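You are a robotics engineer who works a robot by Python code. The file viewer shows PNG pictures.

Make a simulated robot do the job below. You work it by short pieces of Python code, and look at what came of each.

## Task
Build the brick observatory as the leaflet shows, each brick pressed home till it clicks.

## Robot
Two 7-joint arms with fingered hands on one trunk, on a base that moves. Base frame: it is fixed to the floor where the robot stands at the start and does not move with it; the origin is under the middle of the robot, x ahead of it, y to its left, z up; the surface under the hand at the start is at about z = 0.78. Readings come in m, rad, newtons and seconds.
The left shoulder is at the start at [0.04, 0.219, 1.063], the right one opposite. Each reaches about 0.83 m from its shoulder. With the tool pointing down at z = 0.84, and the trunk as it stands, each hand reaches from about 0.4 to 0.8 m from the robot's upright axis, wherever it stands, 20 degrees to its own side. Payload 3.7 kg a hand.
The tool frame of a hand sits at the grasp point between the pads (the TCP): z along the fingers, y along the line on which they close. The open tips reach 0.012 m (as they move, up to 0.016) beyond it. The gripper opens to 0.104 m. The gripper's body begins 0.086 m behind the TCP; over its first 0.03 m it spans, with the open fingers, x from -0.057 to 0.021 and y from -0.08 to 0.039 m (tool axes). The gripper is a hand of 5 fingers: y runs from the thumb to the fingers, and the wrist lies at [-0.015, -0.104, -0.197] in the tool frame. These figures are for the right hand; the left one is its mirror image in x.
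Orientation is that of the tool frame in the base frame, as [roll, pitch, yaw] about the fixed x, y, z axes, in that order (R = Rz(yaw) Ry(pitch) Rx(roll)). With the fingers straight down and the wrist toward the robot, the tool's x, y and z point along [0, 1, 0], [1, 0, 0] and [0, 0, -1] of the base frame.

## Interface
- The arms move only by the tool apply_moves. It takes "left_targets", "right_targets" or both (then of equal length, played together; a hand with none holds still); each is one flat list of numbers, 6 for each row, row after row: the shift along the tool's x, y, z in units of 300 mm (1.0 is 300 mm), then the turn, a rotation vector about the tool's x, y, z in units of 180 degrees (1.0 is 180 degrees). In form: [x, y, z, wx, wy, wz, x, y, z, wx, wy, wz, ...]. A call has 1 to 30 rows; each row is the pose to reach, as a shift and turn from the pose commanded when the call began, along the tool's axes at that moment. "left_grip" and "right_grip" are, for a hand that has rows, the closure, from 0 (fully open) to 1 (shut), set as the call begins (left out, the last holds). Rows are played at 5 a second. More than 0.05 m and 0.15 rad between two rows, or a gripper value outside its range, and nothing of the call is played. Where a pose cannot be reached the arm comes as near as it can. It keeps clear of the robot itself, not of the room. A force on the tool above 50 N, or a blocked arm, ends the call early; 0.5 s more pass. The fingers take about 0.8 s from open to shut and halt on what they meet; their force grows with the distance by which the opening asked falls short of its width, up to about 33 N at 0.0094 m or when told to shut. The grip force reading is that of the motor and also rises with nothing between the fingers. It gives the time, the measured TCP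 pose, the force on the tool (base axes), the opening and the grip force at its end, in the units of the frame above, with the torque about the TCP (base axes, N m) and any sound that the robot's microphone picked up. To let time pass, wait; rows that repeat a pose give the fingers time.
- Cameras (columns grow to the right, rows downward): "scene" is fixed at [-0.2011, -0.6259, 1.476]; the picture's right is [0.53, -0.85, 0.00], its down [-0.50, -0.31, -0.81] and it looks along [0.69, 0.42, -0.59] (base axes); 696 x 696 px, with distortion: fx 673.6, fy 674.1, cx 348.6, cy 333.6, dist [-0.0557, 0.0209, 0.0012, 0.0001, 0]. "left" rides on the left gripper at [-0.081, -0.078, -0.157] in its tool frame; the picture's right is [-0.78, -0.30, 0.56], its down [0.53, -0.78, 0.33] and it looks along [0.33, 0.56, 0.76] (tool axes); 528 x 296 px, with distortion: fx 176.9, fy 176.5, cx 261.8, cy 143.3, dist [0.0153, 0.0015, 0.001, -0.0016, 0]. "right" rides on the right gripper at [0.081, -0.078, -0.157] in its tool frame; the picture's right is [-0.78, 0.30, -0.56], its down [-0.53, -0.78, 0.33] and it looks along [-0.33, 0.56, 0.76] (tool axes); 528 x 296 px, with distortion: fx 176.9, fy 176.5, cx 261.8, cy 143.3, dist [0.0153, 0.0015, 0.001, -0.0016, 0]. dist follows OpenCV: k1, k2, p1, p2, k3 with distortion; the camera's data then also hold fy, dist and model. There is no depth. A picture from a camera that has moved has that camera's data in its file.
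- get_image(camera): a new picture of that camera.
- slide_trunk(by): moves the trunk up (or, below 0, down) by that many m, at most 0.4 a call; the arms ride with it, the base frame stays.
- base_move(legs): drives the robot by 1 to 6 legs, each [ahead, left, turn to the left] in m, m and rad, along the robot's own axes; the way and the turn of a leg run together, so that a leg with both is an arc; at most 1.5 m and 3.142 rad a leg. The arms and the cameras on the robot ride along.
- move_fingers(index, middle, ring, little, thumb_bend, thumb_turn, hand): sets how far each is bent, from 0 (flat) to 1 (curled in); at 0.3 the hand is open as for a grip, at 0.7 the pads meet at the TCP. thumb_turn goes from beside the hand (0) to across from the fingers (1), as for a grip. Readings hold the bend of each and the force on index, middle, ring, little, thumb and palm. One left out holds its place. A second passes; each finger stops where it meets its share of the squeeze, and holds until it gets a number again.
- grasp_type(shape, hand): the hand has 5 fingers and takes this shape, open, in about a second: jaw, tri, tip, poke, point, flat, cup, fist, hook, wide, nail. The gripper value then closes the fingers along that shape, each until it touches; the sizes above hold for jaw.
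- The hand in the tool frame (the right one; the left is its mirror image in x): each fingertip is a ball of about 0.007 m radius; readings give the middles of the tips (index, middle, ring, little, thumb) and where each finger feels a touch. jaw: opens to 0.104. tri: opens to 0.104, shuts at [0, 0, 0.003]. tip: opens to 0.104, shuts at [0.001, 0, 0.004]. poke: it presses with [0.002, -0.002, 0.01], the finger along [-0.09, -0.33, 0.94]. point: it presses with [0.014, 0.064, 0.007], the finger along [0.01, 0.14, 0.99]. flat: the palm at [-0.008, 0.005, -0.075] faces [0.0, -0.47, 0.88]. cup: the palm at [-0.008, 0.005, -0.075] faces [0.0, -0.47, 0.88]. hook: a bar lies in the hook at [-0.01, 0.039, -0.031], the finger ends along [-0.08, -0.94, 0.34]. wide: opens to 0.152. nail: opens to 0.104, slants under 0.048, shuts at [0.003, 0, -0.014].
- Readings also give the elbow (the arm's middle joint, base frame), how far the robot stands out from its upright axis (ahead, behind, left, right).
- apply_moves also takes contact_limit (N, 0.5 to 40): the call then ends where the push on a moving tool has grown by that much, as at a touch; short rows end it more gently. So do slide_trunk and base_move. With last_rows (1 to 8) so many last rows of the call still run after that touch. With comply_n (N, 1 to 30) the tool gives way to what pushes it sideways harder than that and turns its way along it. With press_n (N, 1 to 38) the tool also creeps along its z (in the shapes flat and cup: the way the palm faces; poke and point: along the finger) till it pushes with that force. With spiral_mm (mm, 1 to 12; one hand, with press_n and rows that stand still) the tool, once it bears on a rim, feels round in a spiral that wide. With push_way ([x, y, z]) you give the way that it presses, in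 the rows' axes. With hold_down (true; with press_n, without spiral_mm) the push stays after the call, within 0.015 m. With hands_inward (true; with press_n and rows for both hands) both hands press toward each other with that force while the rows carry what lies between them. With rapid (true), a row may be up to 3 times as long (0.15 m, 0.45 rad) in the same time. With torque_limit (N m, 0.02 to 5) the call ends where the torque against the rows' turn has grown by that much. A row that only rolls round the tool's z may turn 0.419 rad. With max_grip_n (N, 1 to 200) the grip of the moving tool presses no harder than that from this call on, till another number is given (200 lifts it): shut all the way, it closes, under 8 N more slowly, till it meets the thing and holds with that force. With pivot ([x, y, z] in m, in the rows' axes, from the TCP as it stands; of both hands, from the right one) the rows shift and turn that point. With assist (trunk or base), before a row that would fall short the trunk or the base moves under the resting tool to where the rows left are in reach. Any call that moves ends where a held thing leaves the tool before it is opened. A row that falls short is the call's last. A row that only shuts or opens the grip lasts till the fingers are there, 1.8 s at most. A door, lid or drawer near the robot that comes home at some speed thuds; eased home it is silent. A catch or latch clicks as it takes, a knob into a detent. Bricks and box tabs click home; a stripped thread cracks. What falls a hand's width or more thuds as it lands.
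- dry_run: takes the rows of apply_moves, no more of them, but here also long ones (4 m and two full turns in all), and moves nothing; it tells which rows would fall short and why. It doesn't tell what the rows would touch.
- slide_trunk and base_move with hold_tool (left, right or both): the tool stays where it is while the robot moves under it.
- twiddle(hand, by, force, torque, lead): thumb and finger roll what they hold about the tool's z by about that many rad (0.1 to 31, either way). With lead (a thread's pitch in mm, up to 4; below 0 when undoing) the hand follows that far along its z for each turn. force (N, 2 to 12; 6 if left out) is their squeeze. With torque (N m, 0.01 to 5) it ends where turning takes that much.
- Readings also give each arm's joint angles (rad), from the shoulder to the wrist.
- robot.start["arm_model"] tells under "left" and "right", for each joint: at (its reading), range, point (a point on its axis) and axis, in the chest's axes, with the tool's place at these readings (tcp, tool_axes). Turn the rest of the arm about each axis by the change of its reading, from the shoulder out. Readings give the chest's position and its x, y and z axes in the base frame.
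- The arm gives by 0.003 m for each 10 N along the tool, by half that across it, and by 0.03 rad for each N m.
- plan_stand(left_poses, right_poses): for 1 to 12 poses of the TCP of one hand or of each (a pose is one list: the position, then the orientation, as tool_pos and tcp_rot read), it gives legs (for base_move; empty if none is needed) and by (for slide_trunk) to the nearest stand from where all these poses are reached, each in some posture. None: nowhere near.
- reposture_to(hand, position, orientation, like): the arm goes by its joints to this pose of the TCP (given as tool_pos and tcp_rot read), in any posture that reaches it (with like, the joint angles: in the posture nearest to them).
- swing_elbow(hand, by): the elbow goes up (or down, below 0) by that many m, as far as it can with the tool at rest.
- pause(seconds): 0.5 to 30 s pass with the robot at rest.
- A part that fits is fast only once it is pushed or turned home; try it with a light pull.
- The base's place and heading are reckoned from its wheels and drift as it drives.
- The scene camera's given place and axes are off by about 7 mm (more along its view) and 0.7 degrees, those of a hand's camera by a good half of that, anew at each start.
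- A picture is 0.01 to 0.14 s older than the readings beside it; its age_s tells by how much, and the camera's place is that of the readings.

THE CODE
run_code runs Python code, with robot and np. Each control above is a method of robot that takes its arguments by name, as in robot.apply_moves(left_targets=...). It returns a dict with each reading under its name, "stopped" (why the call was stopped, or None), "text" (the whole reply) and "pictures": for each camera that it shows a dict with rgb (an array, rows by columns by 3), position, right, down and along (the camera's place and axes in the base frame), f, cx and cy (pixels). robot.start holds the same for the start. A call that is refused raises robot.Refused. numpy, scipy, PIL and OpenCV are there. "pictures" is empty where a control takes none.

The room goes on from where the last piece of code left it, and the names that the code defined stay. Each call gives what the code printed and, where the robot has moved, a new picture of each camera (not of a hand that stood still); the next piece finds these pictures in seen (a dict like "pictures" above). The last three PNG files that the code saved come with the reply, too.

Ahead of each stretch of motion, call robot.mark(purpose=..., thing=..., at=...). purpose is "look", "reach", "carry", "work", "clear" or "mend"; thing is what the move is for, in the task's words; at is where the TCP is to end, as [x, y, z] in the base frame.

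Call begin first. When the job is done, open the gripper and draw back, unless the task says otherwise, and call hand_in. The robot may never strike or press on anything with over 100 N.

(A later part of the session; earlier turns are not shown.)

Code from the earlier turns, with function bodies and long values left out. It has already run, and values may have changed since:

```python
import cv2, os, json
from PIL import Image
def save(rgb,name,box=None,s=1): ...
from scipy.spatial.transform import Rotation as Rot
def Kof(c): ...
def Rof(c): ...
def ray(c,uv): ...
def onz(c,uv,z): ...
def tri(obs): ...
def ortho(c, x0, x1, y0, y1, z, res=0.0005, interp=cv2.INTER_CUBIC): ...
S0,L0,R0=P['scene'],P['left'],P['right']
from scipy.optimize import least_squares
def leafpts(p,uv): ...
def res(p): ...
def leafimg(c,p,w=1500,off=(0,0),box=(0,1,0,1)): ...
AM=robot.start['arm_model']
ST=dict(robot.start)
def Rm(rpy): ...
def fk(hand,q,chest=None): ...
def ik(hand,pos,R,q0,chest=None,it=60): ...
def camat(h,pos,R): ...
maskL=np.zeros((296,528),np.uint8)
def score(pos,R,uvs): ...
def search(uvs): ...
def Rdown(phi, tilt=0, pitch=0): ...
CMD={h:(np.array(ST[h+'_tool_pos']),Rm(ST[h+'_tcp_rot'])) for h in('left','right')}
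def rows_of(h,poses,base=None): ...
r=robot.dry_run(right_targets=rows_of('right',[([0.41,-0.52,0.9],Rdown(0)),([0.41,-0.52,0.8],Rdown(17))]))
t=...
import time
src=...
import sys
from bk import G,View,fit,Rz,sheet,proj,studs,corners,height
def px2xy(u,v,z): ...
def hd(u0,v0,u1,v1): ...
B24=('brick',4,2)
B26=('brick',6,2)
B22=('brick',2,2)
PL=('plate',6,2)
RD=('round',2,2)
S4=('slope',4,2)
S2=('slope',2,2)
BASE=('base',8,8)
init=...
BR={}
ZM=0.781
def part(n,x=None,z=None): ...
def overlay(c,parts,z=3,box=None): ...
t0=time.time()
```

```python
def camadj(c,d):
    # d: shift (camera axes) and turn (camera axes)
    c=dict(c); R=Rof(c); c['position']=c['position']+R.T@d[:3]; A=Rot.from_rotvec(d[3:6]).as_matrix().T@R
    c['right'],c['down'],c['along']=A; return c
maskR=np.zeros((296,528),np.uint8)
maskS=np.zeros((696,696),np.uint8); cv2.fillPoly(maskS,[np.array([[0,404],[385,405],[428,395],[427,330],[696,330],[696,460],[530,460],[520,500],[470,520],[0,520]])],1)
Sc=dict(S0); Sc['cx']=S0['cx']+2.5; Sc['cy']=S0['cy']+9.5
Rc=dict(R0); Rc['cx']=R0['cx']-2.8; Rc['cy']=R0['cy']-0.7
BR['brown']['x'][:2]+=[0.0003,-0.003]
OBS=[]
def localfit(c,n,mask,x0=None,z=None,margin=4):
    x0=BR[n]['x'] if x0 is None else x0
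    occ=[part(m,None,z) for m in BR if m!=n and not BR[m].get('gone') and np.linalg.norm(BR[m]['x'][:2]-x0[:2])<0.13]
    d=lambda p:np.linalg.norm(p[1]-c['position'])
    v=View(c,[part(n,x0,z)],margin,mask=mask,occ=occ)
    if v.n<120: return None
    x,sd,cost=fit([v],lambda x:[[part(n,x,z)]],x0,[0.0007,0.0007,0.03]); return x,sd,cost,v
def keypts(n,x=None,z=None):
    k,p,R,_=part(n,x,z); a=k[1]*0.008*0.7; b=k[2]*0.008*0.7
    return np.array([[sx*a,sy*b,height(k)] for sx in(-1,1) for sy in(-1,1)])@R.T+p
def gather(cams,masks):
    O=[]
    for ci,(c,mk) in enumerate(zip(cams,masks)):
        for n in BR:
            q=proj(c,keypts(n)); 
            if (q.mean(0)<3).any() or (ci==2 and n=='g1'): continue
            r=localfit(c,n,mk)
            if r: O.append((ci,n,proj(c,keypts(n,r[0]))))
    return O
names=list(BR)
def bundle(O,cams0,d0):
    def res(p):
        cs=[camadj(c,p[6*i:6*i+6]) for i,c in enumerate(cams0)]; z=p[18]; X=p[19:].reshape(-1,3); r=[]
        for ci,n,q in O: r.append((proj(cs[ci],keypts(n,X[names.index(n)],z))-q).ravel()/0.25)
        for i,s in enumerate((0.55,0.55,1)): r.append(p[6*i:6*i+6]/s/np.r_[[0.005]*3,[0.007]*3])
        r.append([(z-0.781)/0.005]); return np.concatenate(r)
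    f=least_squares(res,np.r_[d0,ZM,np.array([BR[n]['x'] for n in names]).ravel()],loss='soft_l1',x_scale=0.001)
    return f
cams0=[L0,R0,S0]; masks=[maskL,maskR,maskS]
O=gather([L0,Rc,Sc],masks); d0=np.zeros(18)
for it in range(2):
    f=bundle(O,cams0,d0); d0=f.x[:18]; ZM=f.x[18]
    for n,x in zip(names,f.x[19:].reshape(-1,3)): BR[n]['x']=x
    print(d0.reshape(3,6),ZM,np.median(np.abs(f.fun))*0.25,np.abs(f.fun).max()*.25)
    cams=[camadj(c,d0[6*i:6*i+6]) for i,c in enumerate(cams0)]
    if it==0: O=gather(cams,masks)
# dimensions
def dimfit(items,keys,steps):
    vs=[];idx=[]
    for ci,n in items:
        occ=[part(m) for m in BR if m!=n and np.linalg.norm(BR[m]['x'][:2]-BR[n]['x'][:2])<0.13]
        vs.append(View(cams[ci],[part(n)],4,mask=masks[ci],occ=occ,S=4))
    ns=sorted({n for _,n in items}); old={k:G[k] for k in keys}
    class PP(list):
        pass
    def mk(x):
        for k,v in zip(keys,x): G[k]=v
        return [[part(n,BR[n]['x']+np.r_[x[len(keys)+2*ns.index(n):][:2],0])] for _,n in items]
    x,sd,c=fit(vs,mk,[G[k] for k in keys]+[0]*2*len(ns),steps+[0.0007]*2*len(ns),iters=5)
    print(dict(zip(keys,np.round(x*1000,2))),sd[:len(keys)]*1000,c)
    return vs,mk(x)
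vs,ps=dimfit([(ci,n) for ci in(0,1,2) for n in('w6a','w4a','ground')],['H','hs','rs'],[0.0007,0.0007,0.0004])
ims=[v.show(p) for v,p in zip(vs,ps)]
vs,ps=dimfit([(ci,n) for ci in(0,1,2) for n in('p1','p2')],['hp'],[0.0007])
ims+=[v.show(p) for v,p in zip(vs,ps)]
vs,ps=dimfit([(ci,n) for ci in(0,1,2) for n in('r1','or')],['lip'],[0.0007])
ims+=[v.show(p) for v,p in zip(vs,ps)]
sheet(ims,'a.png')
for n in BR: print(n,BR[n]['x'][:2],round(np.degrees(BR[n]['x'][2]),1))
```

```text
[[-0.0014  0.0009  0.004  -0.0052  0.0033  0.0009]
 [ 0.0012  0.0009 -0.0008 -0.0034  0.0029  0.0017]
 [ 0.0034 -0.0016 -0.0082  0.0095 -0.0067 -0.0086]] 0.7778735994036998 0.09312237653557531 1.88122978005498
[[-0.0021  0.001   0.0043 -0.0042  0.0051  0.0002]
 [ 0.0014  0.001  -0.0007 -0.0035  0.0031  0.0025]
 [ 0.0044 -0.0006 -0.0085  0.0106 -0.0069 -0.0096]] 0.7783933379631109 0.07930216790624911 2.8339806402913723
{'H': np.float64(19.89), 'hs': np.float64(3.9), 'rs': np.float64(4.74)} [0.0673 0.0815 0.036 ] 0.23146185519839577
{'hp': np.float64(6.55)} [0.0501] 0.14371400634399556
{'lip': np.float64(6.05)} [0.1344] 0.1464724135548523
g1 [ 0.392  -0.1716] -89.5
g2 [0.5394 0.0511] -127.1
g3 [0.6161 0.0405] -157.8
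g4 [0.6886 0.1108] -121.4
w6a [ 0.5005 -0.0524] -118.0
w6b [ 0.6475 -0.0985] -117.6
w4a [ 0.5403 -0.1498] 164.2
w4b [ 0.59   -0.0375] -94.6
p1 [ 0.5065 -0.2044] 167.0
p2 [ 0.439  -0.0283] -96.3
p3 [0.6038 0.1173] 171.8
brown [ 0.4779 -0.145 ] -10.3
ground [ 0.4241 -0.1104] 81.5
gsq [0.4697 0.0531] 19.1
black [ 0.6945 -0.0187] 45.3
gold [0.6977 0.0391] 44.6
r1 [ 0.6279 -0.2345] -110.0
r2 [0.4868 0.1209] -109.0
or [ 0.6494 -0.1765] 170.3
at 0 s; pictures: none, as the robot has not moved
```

View /workdir/runs/start0/a.png

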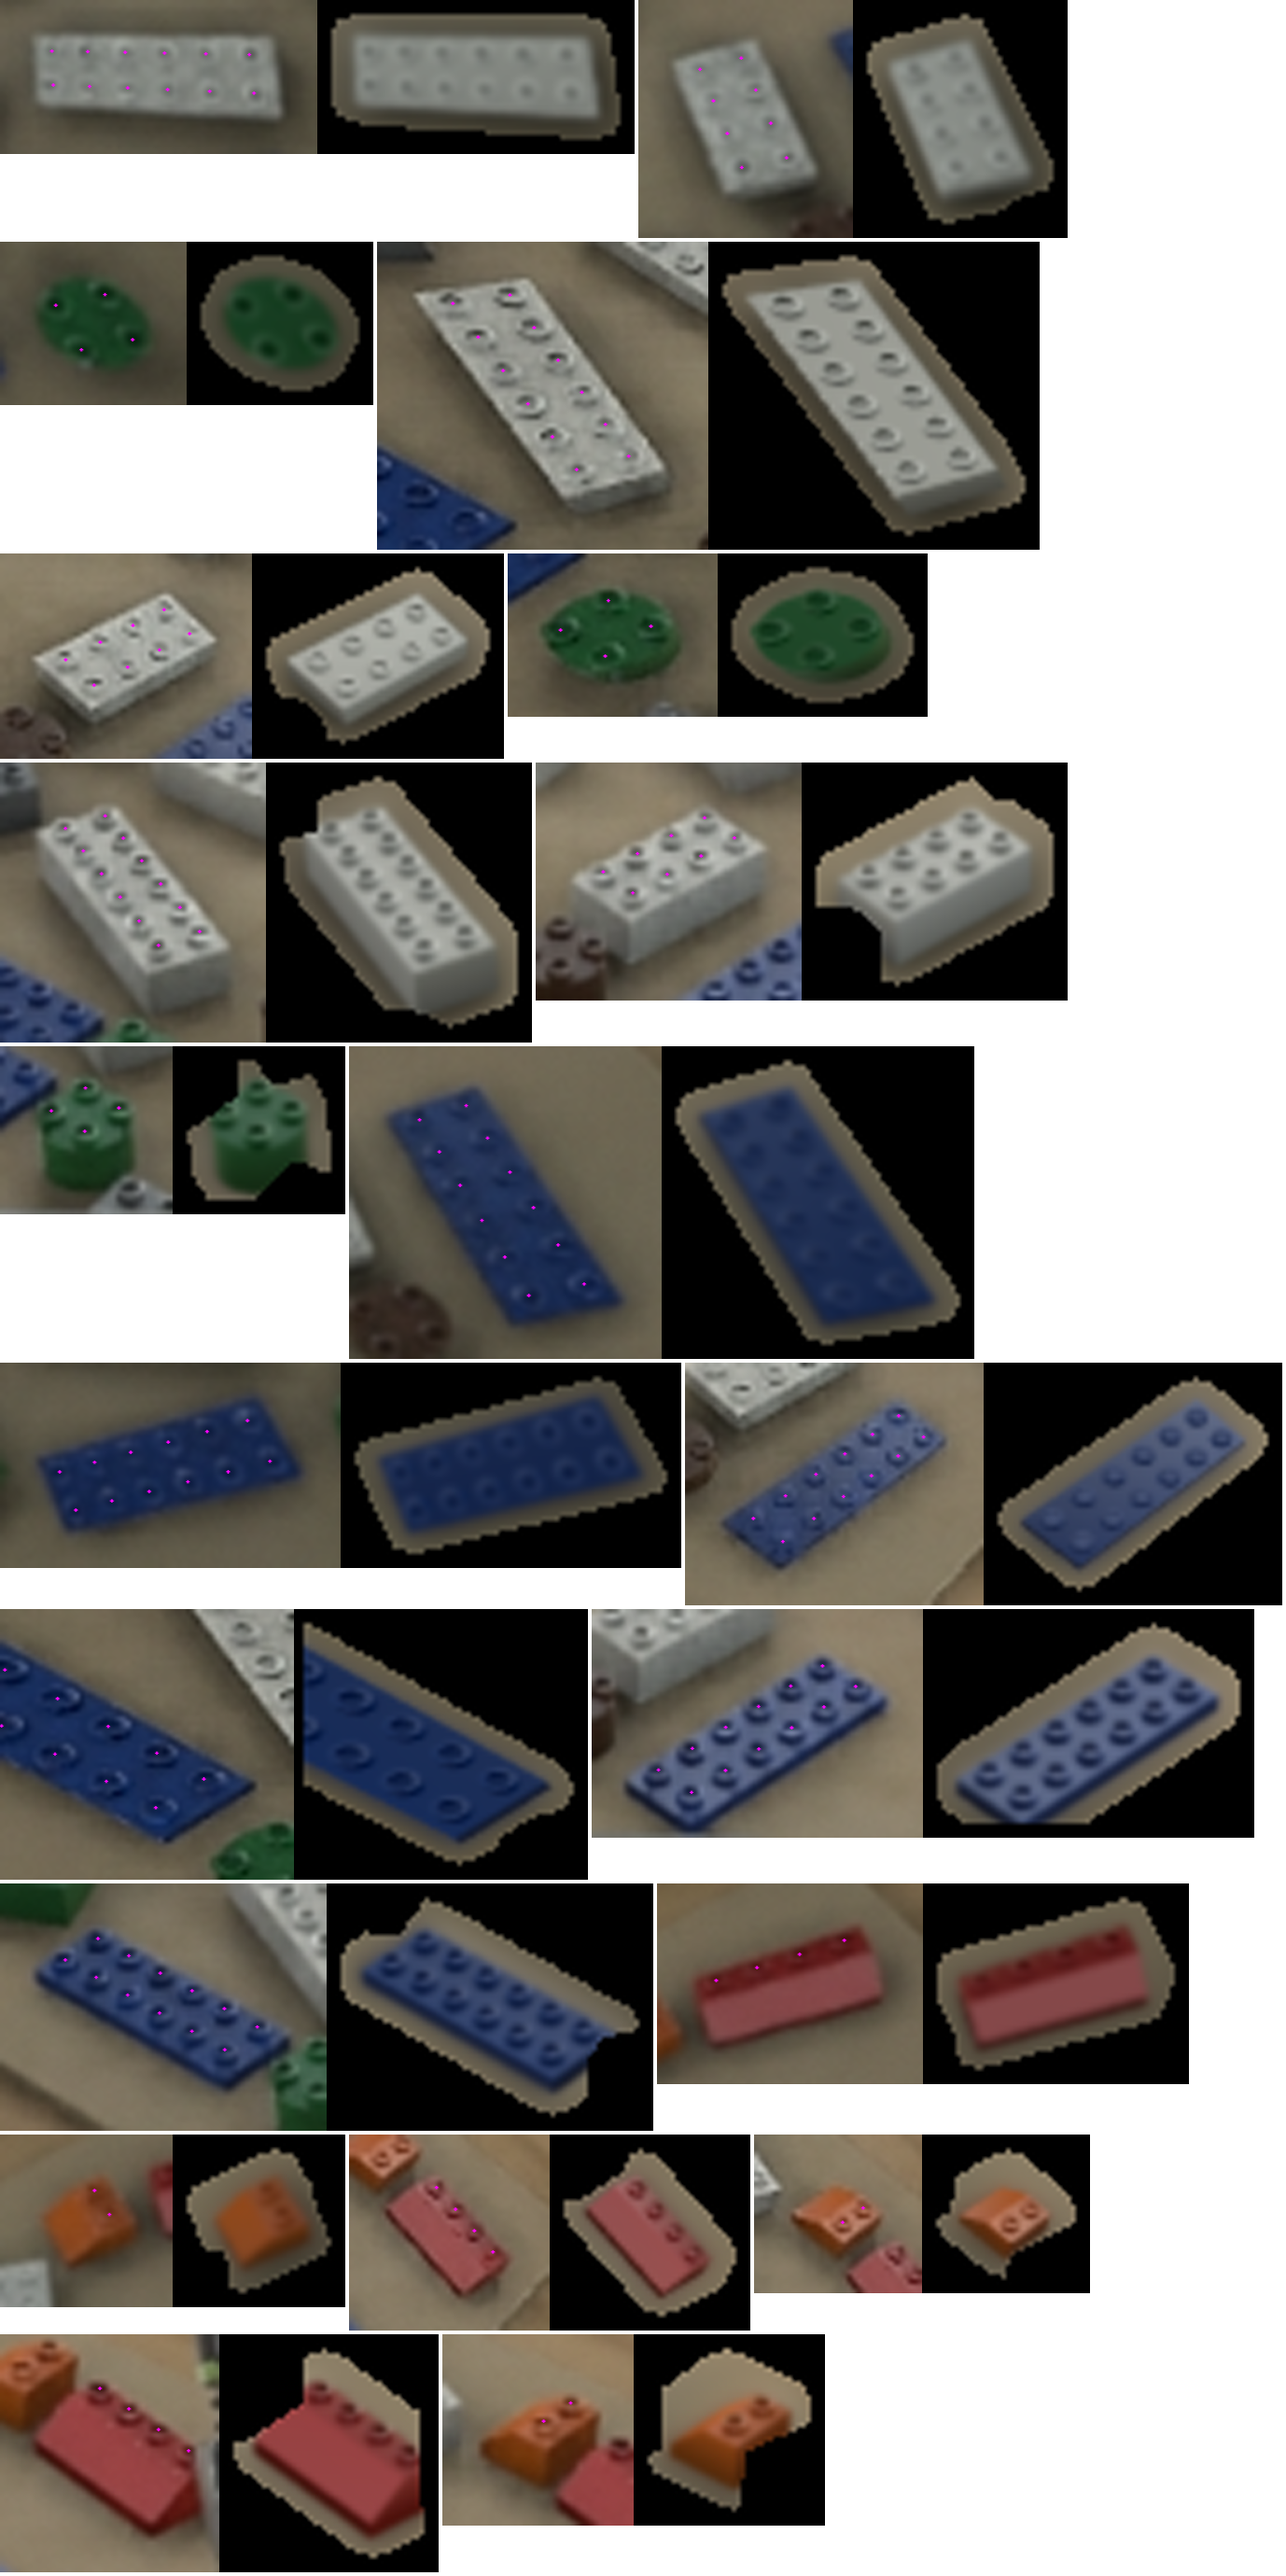

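```python
G.update(H=0.0192,hp=0.0064,hs=0.0042,rs=0.0047,lip=0.0055)
Lc,Rc,Sc=cams
mS=maskS.copy(); mS[460:530,440:540]=0; cv2.circle(mS,(470,454),58,1,-1)
mR=np.zeros((296,528),np.uint8); cv2.fillPoly(mR,[np.array([[228,232],[232,222],[244,207],[262,196],[280,200],[272,228],[252,238],[238,243]])],1)
print(onz(Sc,[[470,540],[574,562],[577,479]],0.782),onz(Rc,[[209,263],[256,262],[219,205]],0.782))
c=onz(Sc,[[470,540],[577,479]],0.782).mean(0)
bp=lambda x:(BASE,np.array([x[0],x[1],x[3]]),Rz(x[2]),'base')
x0=[c[0],c[1],np.radians(17),0.777]
vs=[View(Sc,[bp(x0)],4,mask=mS),View(Rc,[bp(x0)],4,mask=mR)]
x,sd,cost=fit(vs[:1],lambda x:[[bp(np.r_[x,0.777])]],x0[:3],[0.0007,0.0007,0.01],iters=12); print(x,sd,cost)
x,sd,cost=fit(vs,lambda x:[[bp(x)]]*2,np.r_[x,0.777],[0.0007,0.0007,0.01,0.0007],iters=12); print(x,np.degrees(x[2]),sd,cost)
XB=x
sheet([v.show([bp(x)],6) for v in vs],'p.png')
print('table edge',onz(Sc,[[300,500],[400,580],[540,690]],0.777),onz(Rc,[[20,229],[100,262],[170,290]],0.777))
print('table right edge',onz(Sc,[[625,690],[690,555]],0.777))
for z in(0.2,0.25,0.3): print('base front',z,onz(Sc,[[120,614],[165,616],[215,645],[240,690]],z)[:,:2].ravel(), onz(Rc,[[40,238],[62,254],[66,280]],z)[:,:2].ravel())
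for z in(0.4,0.5,0.6,0.7): print('shelf',z,onz(Sc,[[186,504],[300,600],[425,690]],z)[:,:2].ravel())
Image.open('p.png').save('b.png')
```

```text
[[ 0.3292 -0.4788  0.782 ]
 [ 0.3668 -0.6005  0.782 ]
 [ 0.5018 -0.5626  0.782 ]] [[ 0.3367 -0.4722  0.782 ]
 [ 0.3717 -0.5976  0.782 ]
 [ 0.4601 -0.437   0.782 ]]
[ 0.4111 -0.52    0.2689] [0.     0.     0.0003] 0.1590732695943083
[ 0.411  -0.52    0.2689  0.777 ] 15.409095716455159 [0.0001 0.     0.0003 0.0001] 0.27352586295515524
table edge [[ 0.2706 -0.2584  0.777 ]
 [ 0.2348 -0.4308  0.777 ]
 [ 0.1968 -0.6188  0.777 ]] [[ 0.3029 -0.1506  0.777 ]
 [ 0.2882 -0.2761  0.777 ]
 [ 0.2748 -0.4166  0.777 ]]
table right edge [[ 0.2438 -0.6951  0.777 ]
 [ 0.458  -0.7217  0.777 ]]
base front 0.2 [ 0.2075  0.1858  0.2557  0.1037  0.264  -0.0258  0.221  -0.1257] [ 0.2254 -0.0626  0.1982 -0.1509  0.1339 -0.2159]
base front 0.25 [ 0.1915  0.1539  0.2378  0.075   0.2457 -0.0495  0.2044 -0.1455] [ 0.2318 -0.0728  0.2058 -0.1569  0.1445 -0.2188]
base front 0.3 [ 0.1754  0.1219  0.2198  0.0463  0.2275 -0.0732  0.1878 -0.1653] [ 0.2381 -0.0829  0.2134 -0.1629  0.1552 -0.2217]
shelf 0.4 [ 0.3897  0.1321  0.3379 -0.1917  0.3137 -0.4545]
shelf 0.5 [ 0.3348  0.0613  0.2878 -0.2325  0.2658 -0.471 ]
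shelf 0.6 [ 0.2799 -0.0094  0.2376 -0.2733  0.2179 -0.4875]
shelf 0.7 [ 0.2249 -0.0802  0.1875 -0.3141  0.17   -0.504 ]
at 0 s; pictures: p.png, b.png
```

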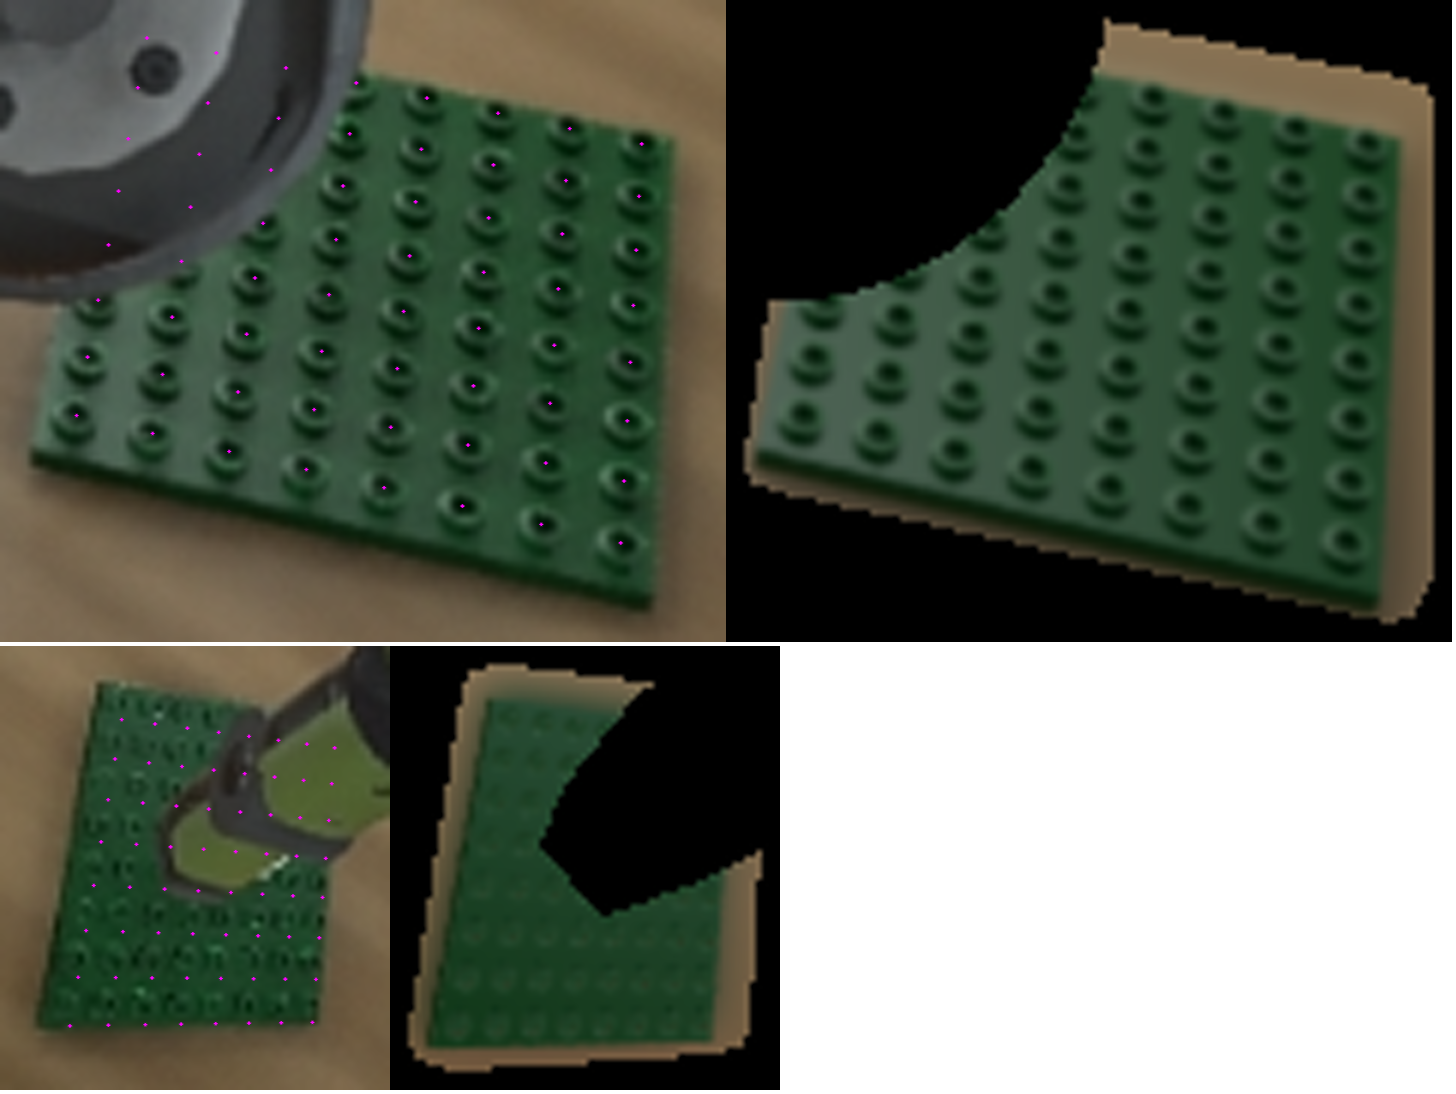

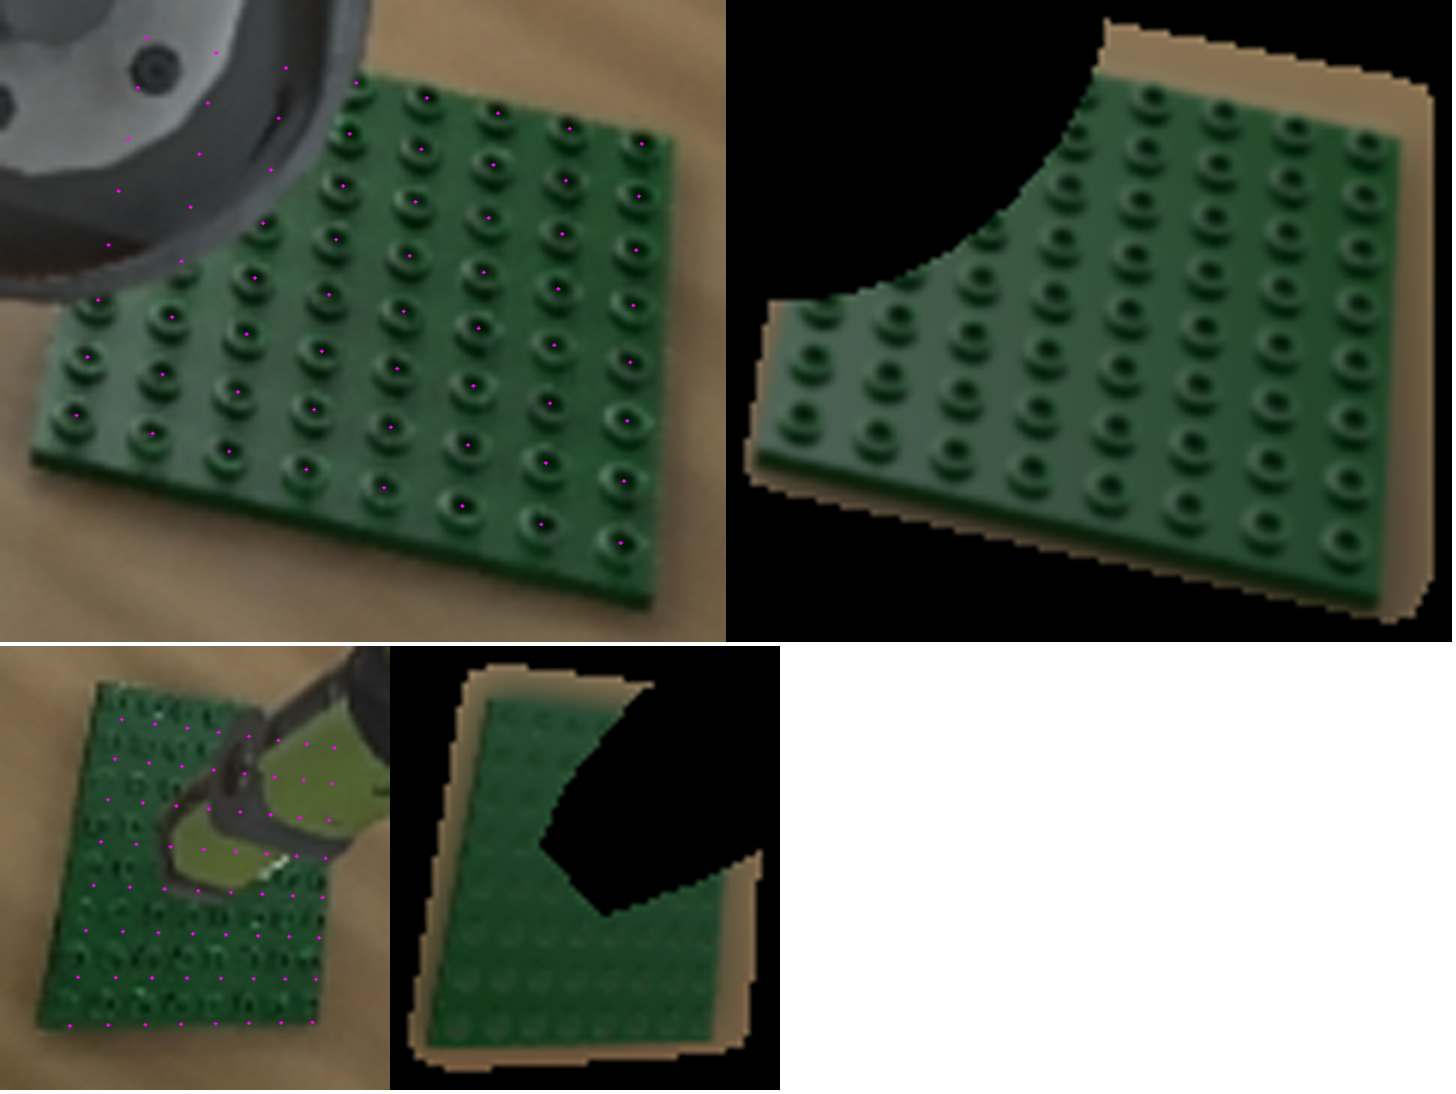

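```python
m=AM['right']; AX=np.array(m['axis']); AX/=np.linalg.norm(AX,axis=1,keepdims=True); PT=np.array(m['point']); AT=np.array(m['at']); RG=np.array(m['range'])
T0=np.array(m['tool_axes']).T; U,_,Vt=np.linalg.svd(T0); T0=U@Vt
SH=PT[1]; EL=PT[3]; WR=PT[5]; wt=T0.T@(WR-np.array(m['tcp'])); print(wt,np.linalg.norm(EL-SH),np.linalg.norm(WR-EL))
def rotv(a,t): return Rot.from_rotvec(np.outer(t,a))
def sp1(w,u,v):
    u=u-np.outer(u@w,w); v=v-np.outer(v@w,w); return np.arctan2(np.cross(u,v)@w,(u*v).sum(1))
def sp2(w1,w2,u,v,s):
    c=w1@w2; al=(c*(u@w2)-v@w1)/(c*c-1); be=(c*(v@w1)-u@w2)/(c*c-1); n=np.cross(w1,w2)
    g2=((u*u).sum(1)-al**2-be**2-2*al*be*c)/(n@n); z=np.outer(al,w1)+np.outer(be,w2)+s*np.outer(np.sqrt(np.maximum(g2,0)),n)
    return sp1(w1,z,v),sp1(w2,u,z),g2>=0
q4s=np.linspace(0.0,2.6,261); d4=np.linalg.norm(EL-SH+rotv(AX[3],q4s-AT[3]).apply(WR-EL),axis=1)
def wrap(q,i): mid=RG[i].mean(); return (q-mid+np.pi)%(2*np.pi)-np.pi+mid
def allik(pos,R,stand):
    x,y,h,dz=stand; C=Rz(h); pc=C.T@(np.array(pos)-[x,y,1.061+dz]); Rc_=C.T@R; W=pc+Rc_@wt; d=np.linalg.norm(W-SH)
    k=np.argmax(d4)
    if d>d4[k]-0.002: return np.zeros((0,8))
    q4=np.interp(-d,-d4[k:],q4s[k:]); q3=np.linspace(-2.5,2.5,51); R4=Rot.from_rotvec(AX[3]*(q4-AT[3])); R3=rotv(AX[2],q3-AT[2])
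    u=R3.apply(EL-SH+R4.apply(WR-EL)); v=np.tile(W-SH,(len(q3),1))*np.linalg.norm(u[0])/d; out=[]
    for s in(1,-1):
        t1,t2,ok=sp2(AX[0],AX[1],u,v,s); R12=rotv(AX[0],t1)*rotv(AX[1],t2); Rw=(R12*R3*R4).inv()*Rot.from_matrix(Rc_@T0.T)
        el=R12.apply(EL-SH)+SH
        for s2 in(1,-1):
            t5,t6,ok2=sp2(AX[4],AX[5],np.tile(AX[6],(len(q3),1)),Rw.apply(AX[6]),s2)
            R7=(rotv(AX[4],t5)*rotv(AX[5],t6)).inv()*Rw; t7=R7.as_rotvec()@AX[6]
            Q=np.c_[t1+AT[0],t2+AT[1],q3,np.full(len(q3),q4),t5+AT[4],t6+AT[5],t7+AT[6]]
            for i in range(7): Q[:,i]=wrap(Q[:,i],i)
            mg=np.minimum(Q-RG[:,0],RG[:,1]-Q).min(1)
            good=ok&ok2&(el[:,2]+1.061+dz>0.9)&(el[:,2]<0.12)&((el[:,1]<-0.2)|(el[:,0]>0.25))
            out.append(np.c_[Q,mg][good])
    return np.concatenate(out)
def marg(pos,R,stand):
    Q=allik(pos,R,stand); return [max(Q[(Q[:,5]*s>0),7],default=-1) for s in(1,-1)]
Q=allik(ST['right_tool_pos'],Rm(ST['right_tcp_rot']),(0,0,0,0)); print(Q[np.abs(Q[:,2]+0.6)<0.01])
def rangemap(stand):
    ph=np.arange(-195,166,15)
    print(stand); print(' '*10+''.join(f'{p:5d}' for p in ph))
    for n in ['plate','plateHi','g1','brown','r1','or','p2','w4b','g2','g3','g4','gold','r2']:
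        pos=[XB[0],XB[1],0.80 if n=='plate' else 0.93] if n[:2]=='pl' else [*BR[n]['x'][:2],0.8]
        s=''
        for p in ph:
            a,b=marg(pos,Rdown(p),stand); s+='   '+('A' if a>0.15 else 'a' if a>0.02 else '.')+('B' if b>0.15 else 'b' if b>0.02 else '.')
        print(f'{n:10s}'+s)
rangemap((0,0,0,0)); rangemap((0.06,0.12,0,0.0)); rangemap((0.06,0.12,0,0.1)); rangemap((0.05,0.05,0.35,0.1))
```

```text
[-0.015  -0.1045 -0.1973] 0.3178398810722154 0.2934949744033107
[[ 1.5042  1.0846 -0.6     1.8001  1.3241 -1.9393  0.5145  0.0678]
 [ 1.5042  1.0846 -0.6     1.8001 -1.8175  1.9394 -2.6272  0.0678]]
(0, 0, 0, 0)
           -195 -180 -165 -150 -135 -120 -105  -90  -75  -60  -45  -30  -15    0   15   30   45   60   75   90  105  120  135  150  165
plate        AB   AB   AB   AB   AB   AB   AB   AB   AB   AB   AB   AB   AB   AB   AB   AB   AB   AB   AB   AB   AB   AB   AB   AB   AB
plateHi      ab   AB   AB   AB   AB   AB   AB   AB   AB   AB   AB   AB   AB   AB   AB   AB   AB   AB   AB   AB   Ab   ab   a.   a.   ab
g1           AB   AB   AB   AB   AB   Ab   A.   A.   Ab   AB   AB   AB   ab   ab   ab   AB   AB   aB   AB   AB   AB   AB   AB   AB   AB
brown        AB   AB   AB   Ab   A.   A.   Ab   AB   AB   AB   AB   AB   AB   AB   AB   AB   AB   AB   AB   AB   AB   AB   AB   AB   AB
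r1           ..   ..   ..   ..   ..   ..   ..   AB   AB   AB   AB   AB   AB   AB   AB   aB   AB   AB   AB   ..   ..   ..   ..   ..   ..
or           ..   ..   ..   ..   ..   ..   ..   ..   AB   AB   AB   AB   AB   AB   AB   aB   AB   AB   AB   ..   ..   ..   ..   ..   ..
p2           AB   AB   AB   AB   Ab   A.   A.   Ab   AB   AB   AB   AB   AB   AB   AB   AB   AB   AB   aB   AB   AB   AB   AB   AB   AB
w4b          ..   ..   ..   ..   ..   ..   ..   ..   AB   AB   AB   AB   AB   AB   AB   AB   aB   AB   AB   AB   AB   ..   ..   ..   ..
g2           ..   ..   ..   ..   ..   ..   ..   ..   ab   AB   AB   AB   AB   AB   AB   AB   AB   aB   AB   AB   AB   AB   ..   ..   ..
g3           ..   ..   ..   ..   ..   ..   ..   ..   ..   ..   ab   AB   AB   AB   AB   AB   aB   AB   AB   ..   ..   ..   ..   ..   ..
g4           ..   ..   ..   ..   ..   ..   ..   ..   ..   ..   ..   ..   ..   ..   ..   ..   ..   ..   ..   ..   ..   ..   ..   ..   ..
gold         ..   ..   ..   ..   ..   ..   ..   ..   ..   ..   ..   ..   ..   ab   AB   ..   ..   ..   ..   ..   ..   ..   ..   ..   ..
r2           ..   ..   ..   ..   ..   ..   ..   ..   ..   ..   ab   AB   AB   AB   AB   AB   AB   AB   AB   AB   AB   AB   ab   ..   ..
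(0.06, 0.12, 0, 0.0)
           -195 -180 -165 -150 -135 -120 -105  -90  -75  -60  -45  -30  -15    0   15   30   45   60   75   90  105  120  135  150  165
plate        AB   AB   AB   AB   AB   AB   AB   AB   AB   AB   AB   AB   AB   AB   AB   AB   AB   AB   ..   ..   ..   ..   ..   ..   AB
plateHi      ..   AB   AB   AB   AB   AB   AB   AB   AB   AB   AB   AB   AB   AB   AB   AB   AB   AB   ..   ..   ..   ..   ..   ..   ..
g1           AB   AB   AB   AB   AB   Ab   A.   Ab   ab   ab   ..   ..   ..   ..   ab   ab   aB   AB   AB   AB   AB   AB   AB   AB   AB
brown        AB   AB   AB   AB   Ab   A.   Ab   AB   AB   AB   AB   AB   AB   AB   AB   AB   AB   AB   AB   AB   AB   AB   AB   AB   AB
r1           ..   ..   ..   ..   AB   AB   AB   AB   AB   AB   AB   AB   AB   AB   AB   AB   AB   AB   AB   AB   ..   ..   ..   ..   ..
or           ..   ..   ..   ..   ..   AB   AB   AB   AB   AB   AB   AB   AB   AB   AB   AB   AB   AB   AB   AB   ..   ..   ..   ..   ..
p2           AB   AB   AB   AB   AB   Ab   A.   A.   Ab   AB   AB   AB   ab   ab   ab   ab   AB   aB   AB   AB   AB   AB   AB   AB   AB
w4b          AB   ab   ab   a.   Ab   AB   AB   AB   AB   AB   AB   AB   AB   AB   AB   AB   .B   AB   AB   AB   AB   AB   AB   AB   AB
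g2           AB   AB   AB   Ab   A.   Ab   Ab   AB   AB   AB   AB   AB   AB   AB   AB   AB   AB   .B   AB   AB   AB   AB   AB   AB   AB
g3           ..   ..   ..   ..   ..   ab   AB   AB   AB   AB   AB   AB   AB   AB   AB   AB   aB   AB   AB   AB   AB   AB   ..   ..   ..
g4           ..   ..   ..   ..   ..   ..   ..   ..   ..   ab   AB   AB   AB   AB   AB   AB   AB   AB   AB   ..   ..   ..   ..   ..   ..
gold         ..   ..   ..   ..   ..   ..   ..   ..   AB   AB   AB   AB   AB   AB   AB   AB   AB   AB   AB   ..   ..   ..   ..   ..   ..
r2           AB   AB   AB   AB   Ab   Ab   A.   Ab   AB   AB   AB   AB   AB   AB   AB   AB   AB   AB   aB   AB   AB   AB   AB   AB   AB
(0.06, 0.12, 0, 0.1)
           -195 -180 -165 -150 -135 -120 -105  -90  -75  -60  -45  -30  -15    0   15   30   45   60   75   90  105  120  135  150  165
plate        ..   AB   AB   AB   AB   AB   AB   AB   AB   AB   AB   AB   AB   AB   AB   AB   AB   ..   ..   ..   ..   ..   ..   ..   ..
plateHi      Ab   AB   AB   AB   AB   AB   AB   AB   AB   AB   AB   AB   AB   AB   AB   AB   AB   AB   AB   ..   ..   ..   ..   ..   Ab
g1           AB   AB   AB   AB   AB   Ab   A.   Ab   AB   AB   ab   ab   .b   ab   AB   AB   AB   AB   AB   AB   AB   AB   AB   AB   AB
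brown        AB   AB   AB   Ab   A.   A.   Ab   AB   AB   AB   AB   AB   AB   AB   AB   AB   AB   AB   AB   AB   AB   AB   AB   AB   AB
r1           ..   ..   ..   ..   ..   AB   AB   AB   AB   AB   AB   AB   AB   AB   AB   AB   AB   AB   AB   ..   ..   ..   ..   ..   ..
or           ..   ..   ..   ..   ..   ..   AB   AB   AB   AB   AB   AB   AB   AB   AB   AB   AB   AB   AB   ..   ..   ..   ..   ..   ..
p2           AB   AB   AB   AB   AB   Ab   A.   A.   Ab   AB   AB   AB   AB   aB   aB   AB   AB   AB   AB   AB   AB   AB   AB   AB   AB
w4b          ..   ..   ..   ..   Ab   AB   AB   AB   AB   AB   AB   AB   AB   AB   AB   AB   AB   AB   AB   AB   AB   AB   AB   ..   ..
g2           AB   AB   AB   Ab   A.   Ab   Ab   AB   AB   AB   AB   AB   AB   AB   AB   AB   AB   AB   AB   AB   AB   AB   AB   AB   AB
g3           ..   ..   ..   ..   ..   ..   AB   AB   AB   AB   AB   AB   AB   AB   AB   AB   AB   AB   AB   AB   AB   AB   ..   ..   ..
g4           ..   ..   ..   ..   ..   ..   ..   ..   ..   ..   AB   AB   AB   AB   AB   AB   AB   AB   ..   ..   ..   ..   ..   ..   ..
gold         ..   ..   ..   ..   ..   ..   ..   ..   ..   AB   AB   AB   AB   AB   AB   AB   AB   AB   ..   ..   ..   ..   ..   ..   ..
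r2           AB   AB   AB   AB   Ab   A.   A.   Ab   AB   AB   AB   AB   AB   AB   AB   AB   AB   AB   AB   AB   AB   AB   AB   AB   AB
(0.05, 0.05, 0.35, 0.1)
           -195 -180 -165 -150 -135 -120 -105  -90  -75  -60  -45  -30  -15    0   15   30   45   60   75   90  105  120  135  150  165
plate        AB   AB   AB   AB   AB   AB   AB   AB   AB   AB   AB   AB   AB   AB   AB   AB   AB   AB   AB   AB   AB   AB   AB   AB   AB
plateHi      AB   AB   AB   AB   AB   AB   AB   AB   AB   AB   AB   AB   AB   AB   AB   ab   AB   AB   AB   AB   AB   AB   AB   AB   AB
g1           AB   AB   AB   AB   AB   AB   AB   Ab   a.   ab   ..   ..   ..   ..   ..   ab   ab   AB   AB   AB   AB   AB   AB   AB   AB
brown        AB   AB   AB   AB   AB   Ab   A.   A.   Ab   AB   AB   AB   ab   .B   AB   AB   AB   AB   AB   AB   AB   AB   AB   AB   AB
r1           Ab   AB   AB   AB   AB   AB   AB   AB   AB   AB   AB   AB   AB   AB   AB   AB   AB   AB   AB   AB   AB   AB   AB   AB   Ab
or           ..   ..   AB   AB   AB   AB   AB   AB   AB   AB   AB   AB   AB   AB   AB   AB   AB   AB   AB   AB   AB   AB   AB   ..   ..
p2           AB   AB   AB   AB   AB   AB   AB   Ab   A.   A.   Ab   AB   AB   ab   .b   ab   AB   AB   AB   AB   AB   AB   AB   AB   AB
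w4b          AB   AB   AB   Ab   Ab   A.   Ab   AB   AB   AB   AB   AB   AB   AB   AB   AB   AB   AB   AB   AB   AB   AB   AB   AB   AB
g2           AB   AB   AB   AB   AB   Ab   A.   Ab   Ab   AB   AB   AB   AB   AB   AB   AB   AB   AB   AB   AB   AB   AB   AB   AB   AB
g3           AB   ..   ..   ..   AB   Ab   AB   AB   AB   AB   AB   AB   AB   AB   AB   AB   AB   AB   AB   AB   AB   AB   AB   AB   AB
g4           ..   ..   ..   ..   ..   ..   ..   ..   ..   AB   AB   AB   AB   AB   AB   AB   AB   AB   AB   AB   ..   ..   ..   ..   ..
gold         ..   ..   ..   ..   ..   ..   ..   ..   AB   AB   AB   AB   AB   AB   AB   AB   AB   AB   AB   AB   AB   ..   ..   ..   ..
r2           AB   AB   AB   AB   AB   AB   Ab   A.   Ab   Ab   AB   AB   AB   AB   AB   AB   AB   AB   AB   AB   AB   AB   AB   AB   AB
at 0 s; pictures: none, as the robot has not moved
```

```python
picks={'brown':[0,-45,45,80],'gsq':[19.1,-70.9],'ground':[0,45,80,-45],'g1':[0.5,90.5,-89.5],'g2':[-37.1,52.9],'g3':[-67.8,22.2],'g4':[-31.4,58.6],'w6a':[-28],'w6b':[-27.6],
'p1':[-13],'p2':[83.7],'p3':[-8.2],'w4a':[-15.8],'w4b':[-4.6],'r1':[70,-110],'r2':[71],'black':[0,30],'gold':[0,30],'or':[-9.7]}
def mB(pos,phi,stand):
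    Q=allik(pos,Rdown(phi),stand); Q=Q[Q[:,5]<0]
    if not len(Q): return -1
    return min(Q[:,7].max(),(Q[0,3]-0.3)*0.6)
def evalstand(stand,verbose=False):
    out={}
    for n,ph in picks.items():
        v=[min(mB([*BR[n]['x'][:2],z],p,stand) for z in(0.79,0.87)) for p in ph]; out[n]=max(v)
        if verbose: print(n,dict(zip(ph,np.round(v,2).tolist())))
    for p in(15.4,-74.6,-164.6,105.4):
        v=min(mB([XB[0]+a,XB[1]+b,z],p,stand) for a,b,z in((0.05,-0.05,0.8),(-0.03,0.03,0.93)))
        if p in(15.4,-74.6): out[p]=v
        if verbose: print('plate',p,round(v,2))
    return min(out.values()),min(out,key=out.get)
res_=[]
t0=time.time()
for h in(0,0.17,0.35):
    for y in(0.04,0.08,0.12,0.16):
        for dx in(0,0.035):
            for dz in(0,0.08,0.15):
                s=(round(0.105*y+dx,3),y,h,dz); res_.append((*evalstand(s),s))
res_.sort(key=lambda r:-r[0])
for r in res_[:12]: print(r)
print(time.time()-t0)
evalstand(res_[0][2],True)
```

```text
(np.float64(0.26351303379242585), 'gsq', (0.043, 0.08, 0.17, 0.08))
(np.float64(0.25606697803862766), 'g4', (0.039, 0.04, 0.17, 0.08))
(np.float64(0.24561369492221988), 'g4', (0.008, 0.08, 0.17, 0))
(np.float64(0.2405314029062935), 'p1', (0.039, 0.04, 0.35, 0.15))
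(np.float64(0.23398623547042474), 'gsq', (0.008, 0.08, 0.35, 0.08))
(np.float64(0.230348393176393), 15.4, (0.004, 0.04, 0.35, 0.08))
(np.float64(0.22824865510617487), 'gsq', (0.043, 0.08, 0.17, 0))
(np.float64(0.22737709424542318), 'p1', (0.004, 0.04, 0.35, 0))
(np.float64(0.22634358401695842), 15.4, (0.048, 0.12, 0, 0))
(np.float64(0.22472841004136557), 'gsq', (0.043, 0.08, 0.35, 0.15))
(np.float64(0.22336389411695867), 'p1', (0.039, 0.04, 0.17, 0))
(np.float64(0.21396805337190714), 'g4', (0.043, 0.08, 0, 0))
47.27916622161865
brown {0: 0.15, -45: 0.22, 45: 0.35, 80: 0.6}
gsq {19.1: 0.26, -70.9: 0.07}
ground {0: -0.04, 45: 0.13, 80: 0.36, -45: 0.07}
g1 {0.5: -0.09, 90.5: 0.4, -89.5: -0.07}
g2 {-37.1: 0.47, 52.9: 0.61}
g3 {-67.8: 0.38, 22.2: 0.79}
g4 {-31.4: 0.33, 58.6: 0.35}
w6a {-28: 0.32}
w6b {-27.6: 0.67}
p1 {-13: 0.27}
p2 {83.7: 0.39}
p3 {-8.2: 0.67}
w4a {-15.8: 0.37}
w4b {-4.6: 0.6}
r1 {70: 0.42, -110: 0.32}
r2 {71: 0.6}
black {0: 0.61, 30: 0.57}
gold {0: 0.55, 30: 0.52}
or {-9.7: 0.77}
plate 15.4 0.38
plate -74.6 0.44
plate -164.6 -1
plate 105.4 -1
at 0 s; pictures: none, as the robot has not moved
```

```python
def dist2(n,pts):
    k,p,R,_=part(n); q=(pts-p[:2])@R[:2,:2]
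    if k[0]=='round': return np.linalg.norm(q,axis=1)-0.016
    d=np.abs(q)-[k[1]*0.008,k[2]*0.008]; return np.linalg.norm(np.maximum(d,0),axis=1)+np.minimum(d.max(1),0)
def room(n,phi,w,gone,op=0.006,off=0):
    R=Rdown(phi); y=w/2+0.007+op
    T={'thumb':[0,-y,0],'index':[0.006,y,0],'mid':[-0.011,y,0],'ring':[-0.028,y,0],'ringopen':[-0.028,0.06,0]}
    out={}
    for f,t in T.items():
        pt=(BR[n]['x'][:2]+(R@(np.array(t)+[0.001+off,0,0]))[:2])[None]
        d,m=min((dist2(m,pt)[0],m) for m in BR if m!=n and m not in gone); out[f]=f'{(d-0.007)*1000:.0f}:{m}'
    return out
gone=[]
for n,phs,w in (('brown',[-60,-30,0,30,45,60,75,90],.032),('gsq',[19.1,-70.9],.032),('ground',[0,20,40,60,80,100],.032),('g4',[-31.4],.032),('g2',[-37.1],.032),('g1',[90.5],.064),('g3',[-67.8],.032),
   ('w6a',[-28],.032),('w6b',[-27.6],.032),('p1',[-13],.096),('p2',[83.7],.096),('p3',[-8.2],.096),('w4b',[-4.6],.032),('w4a',[-15.8],.064),('r1',[-110,70],.064),('r2',[71],.064),('black',[0],.032),('gold',[0],.032),('or',[-9.7],.032)):
    for p in phs: print(n,p,room(n,p,w,gone))
    gone.append(n)
picks={'brown':[45,60],'gsq':[19.1],'ground':[60,80],'g1':[90.5],'g2':[-37.1],'g3':[-67.8],'g4':[-31.4],'w6a':[-28],'w6b':[-27.6],
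'p1':[-13],'p2':[83.7],'p3':[-8.2],'w4a':[-15.8],'w4b':[-4.6],'r1':[-110],'r2':[71],'black':[0],'gold':[0],'or':[-9.7]}
res_=[]
for h in(0.1,0.17,0.25):
    for y in(0.06,0.09):
        for dx in(0.01,0.025,0.04):
            for dz in(0,0.05):
                s=(round(0.105*y+dx,3),y,h,dz); res_.append((*evalstand(s),s))
res_.sort(key=lambda r:-r[0])
for r in res_[:12]: print(r)
```

```text
brown -60 {'thumb': '18:ground', 'index': '5:w4a', 'mid': '0:p1', 'ring': '-11:p1', 'ringopen': '-12:p1'}
brown -30 {'thumb': '12:ground', 'index': '-7:w4a', 'mid': '7:w4a', 'ring': '-6:p1', 'ringopen': '-15:p1'}
brown 0 {'thumb': '19:ground', 'index': '-4:w4a', 'mid': '-8:w4a', 'ring': '7:w4a', 'ringopen': '-1:w4a'}
brown 30 {'thumb': '15:p1', 'index': '7:w4a', 'mid': '-5:w4a', 'ring': '-13:w4a', 'ringopen': '-11:w4a'}
brown 45 {'thumb': '8:p1', 'index': '10:w6a', 'mid': '-0:w4a', 'ring': '-15:w4a', 'ringopen': '4:w4a'}
brown 60 {'thumb': '1:p1', 'index': '8:w6a', 'mid': '6:w4a', 'ring': '-11:w4a', 'ringopen': '16:w4a'}
brown 75 {'thumb': '-0:p1', 'index': '11:w6a', 'mid': '11:w6a', 'ring': '-4:w4a', 'ringopen': '13:w6a'}
brown 90 {'thumb': '0:p1', 'index': '15:w6a', 'mid': '7:w6a', 'ring': '6:w4a', 'ringopen': '-4:w6a'}
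gsq 19.1 {'thumb': '18:p2', 'index': '10:r2', 'mid': '9:g2', 'ring': '-5:g2', 'ringopen': '-22:g2'}
gsq -70.9 {'thumb': '7:r2', 'index': '16:g2', 'mid': '4:p2', 'ring': '-8:p2', 'ringopen': '0:p2'}
ground 0 {'thumb': '23:g1', 'index': '12:w6a', 'mid': '27:w6a', 'ring': '35:p1', 'ringopen': '19:w4a'}
ground 20 {'thumb': '13:g1', 'index': '9:p2', 'mid': '17:w6a', 'ring': '29:w6a', 'ringopen': '6:w6a'}
ground 40 {'thumb': '4:g1', 'index': '2:p2', 'mid': '10:w6a', 'ring': '15:w6a', 'ringopen': '-13:w6a'}
ground 60 {'thumb': '-2:g1', 'index': '-1:p2', 'mid': '6:p2', 'ring': '4:w6a', 'ringopen': '-12:w6a'}
ground 80 {'thumb': '3:g1', 'index': '-1:p2', 'mid': '0:p2', 'ring': '1:w6a', 'ringopen': '2:p2'}
ground 100 {'thumb': '13:g1', 'index': '4:p2', 'mid': '-2:p2', 'ring': '-7:p2', 'ringopen': '-20:p2'}
g4 -31.4 {'thumb': '4:p3', 'index': '42:gold', 'mid': '26:gold', 'ring': '11:gold', 'ringopen': '10:gold'}
g2 -37.1 {'thumb': '23:r2', 'index': '7:g3', 'mid': '22:g3', 'ring': '23:w6a', 'ringopen': '-2:w4b'}
g1 90.5 {'thumb': '58:p1', 'index': '55:p2', 'mid': '48:p2', 'ring': '45:p2', 'ringopen': '30:p2'}
g3 -67.8 {'thumb': '26:p3', 'index': '27:w4b', 'mid': '12:w4b', 'ring': '3:w4b', 'ringopen': '-0:w4b'}
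w6a -28 {'thumb': '14:p2', 'index': '36:w4b', 'mid': '44:w4b', 'ring': '29:w4a', 'ringopen': '21:w4a'}
w6b -27.6 {'thumb': '16:w4b', 'index': '51:or', 'mid': '35:or', 'ring': '19:or', 'ringopen': '17:or'}
p1 -13 {'thumb': '60:w4a', 'index': '30:w4a', 'mid': '40:r1', 'ring': '38:r1', 'ringopen': '39:r1'}
p2 83.7 {'thumb': '83:w4a', 'index': '60:r2', 'mid': '56:r2', 'ring': '52:r2', 'ringopen': '53:r2'}
p3 -8.2 {'thumb': '29:r2', 'index': '60:gold', 'mid': '46:gold', 'ring': '34:gold', 'ringopen': '35:gold'}
w4b -4.6 {'thumb': '94:w4a', 'index': '53:black', 'mid': '59:black', 'ring': '68:black', 'ringopen': '46:black'}
w4a -15.8 {'thumb': '134:or', 'index': '44:or', 'mid': '44:r1', 'ring': '41:r1', 'ringopen': '26:r1'}
r1 -110 {'thumb': '-6:or', 'index': '83:or', 'mid': '81:or', 'ring': '82:or', 'ringopen': '97:or'}
r1 70 {'thumb': '82:or', 'index': '-8:or', 'mid': '-5:or', 'ring': '2:or', 'ringopen': '3:or'}
r2 71 {'thumb': '207:gold', 'index': '216:gold', 'mid': '200:gold', 'ring': '183:gold', 'ringopen': '188:gold'}
black 0 {'thumb': '42:gold', 'index': '34:gold', 'mid': '50:gold', 'ring': '66:gold', 'ringopen': '79:gold'}
gold 0 {'thumb': '194:or', 'index': '211:or', 'mid': '194:or', 'ring': '178:or', 'ringopen': '190:or'}
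Traceback (most recent call last):
  File "code12", line 17, in <module>
    for p in phs: print(n,p,room(n,p,w,gone))
                            ~~~~^^^^^^^^^^^^
  File "code12", line 12, in room
    d,m=min((dist2(m,pt)[0],m) for m in BR if m!=n and m not in gone); out[f]=f'{(d-0.007)*1000:.0f}:{m}'
        ~~~^^^^^^^^^^^^^^^^^^^^^^^^^^^^^^^^^^^^^^^^^^^^^^^^^^^^^^^^^^
ValueError: min() iterable argument is empty
at 0 s; pictures: none, as the robot has not moved
```

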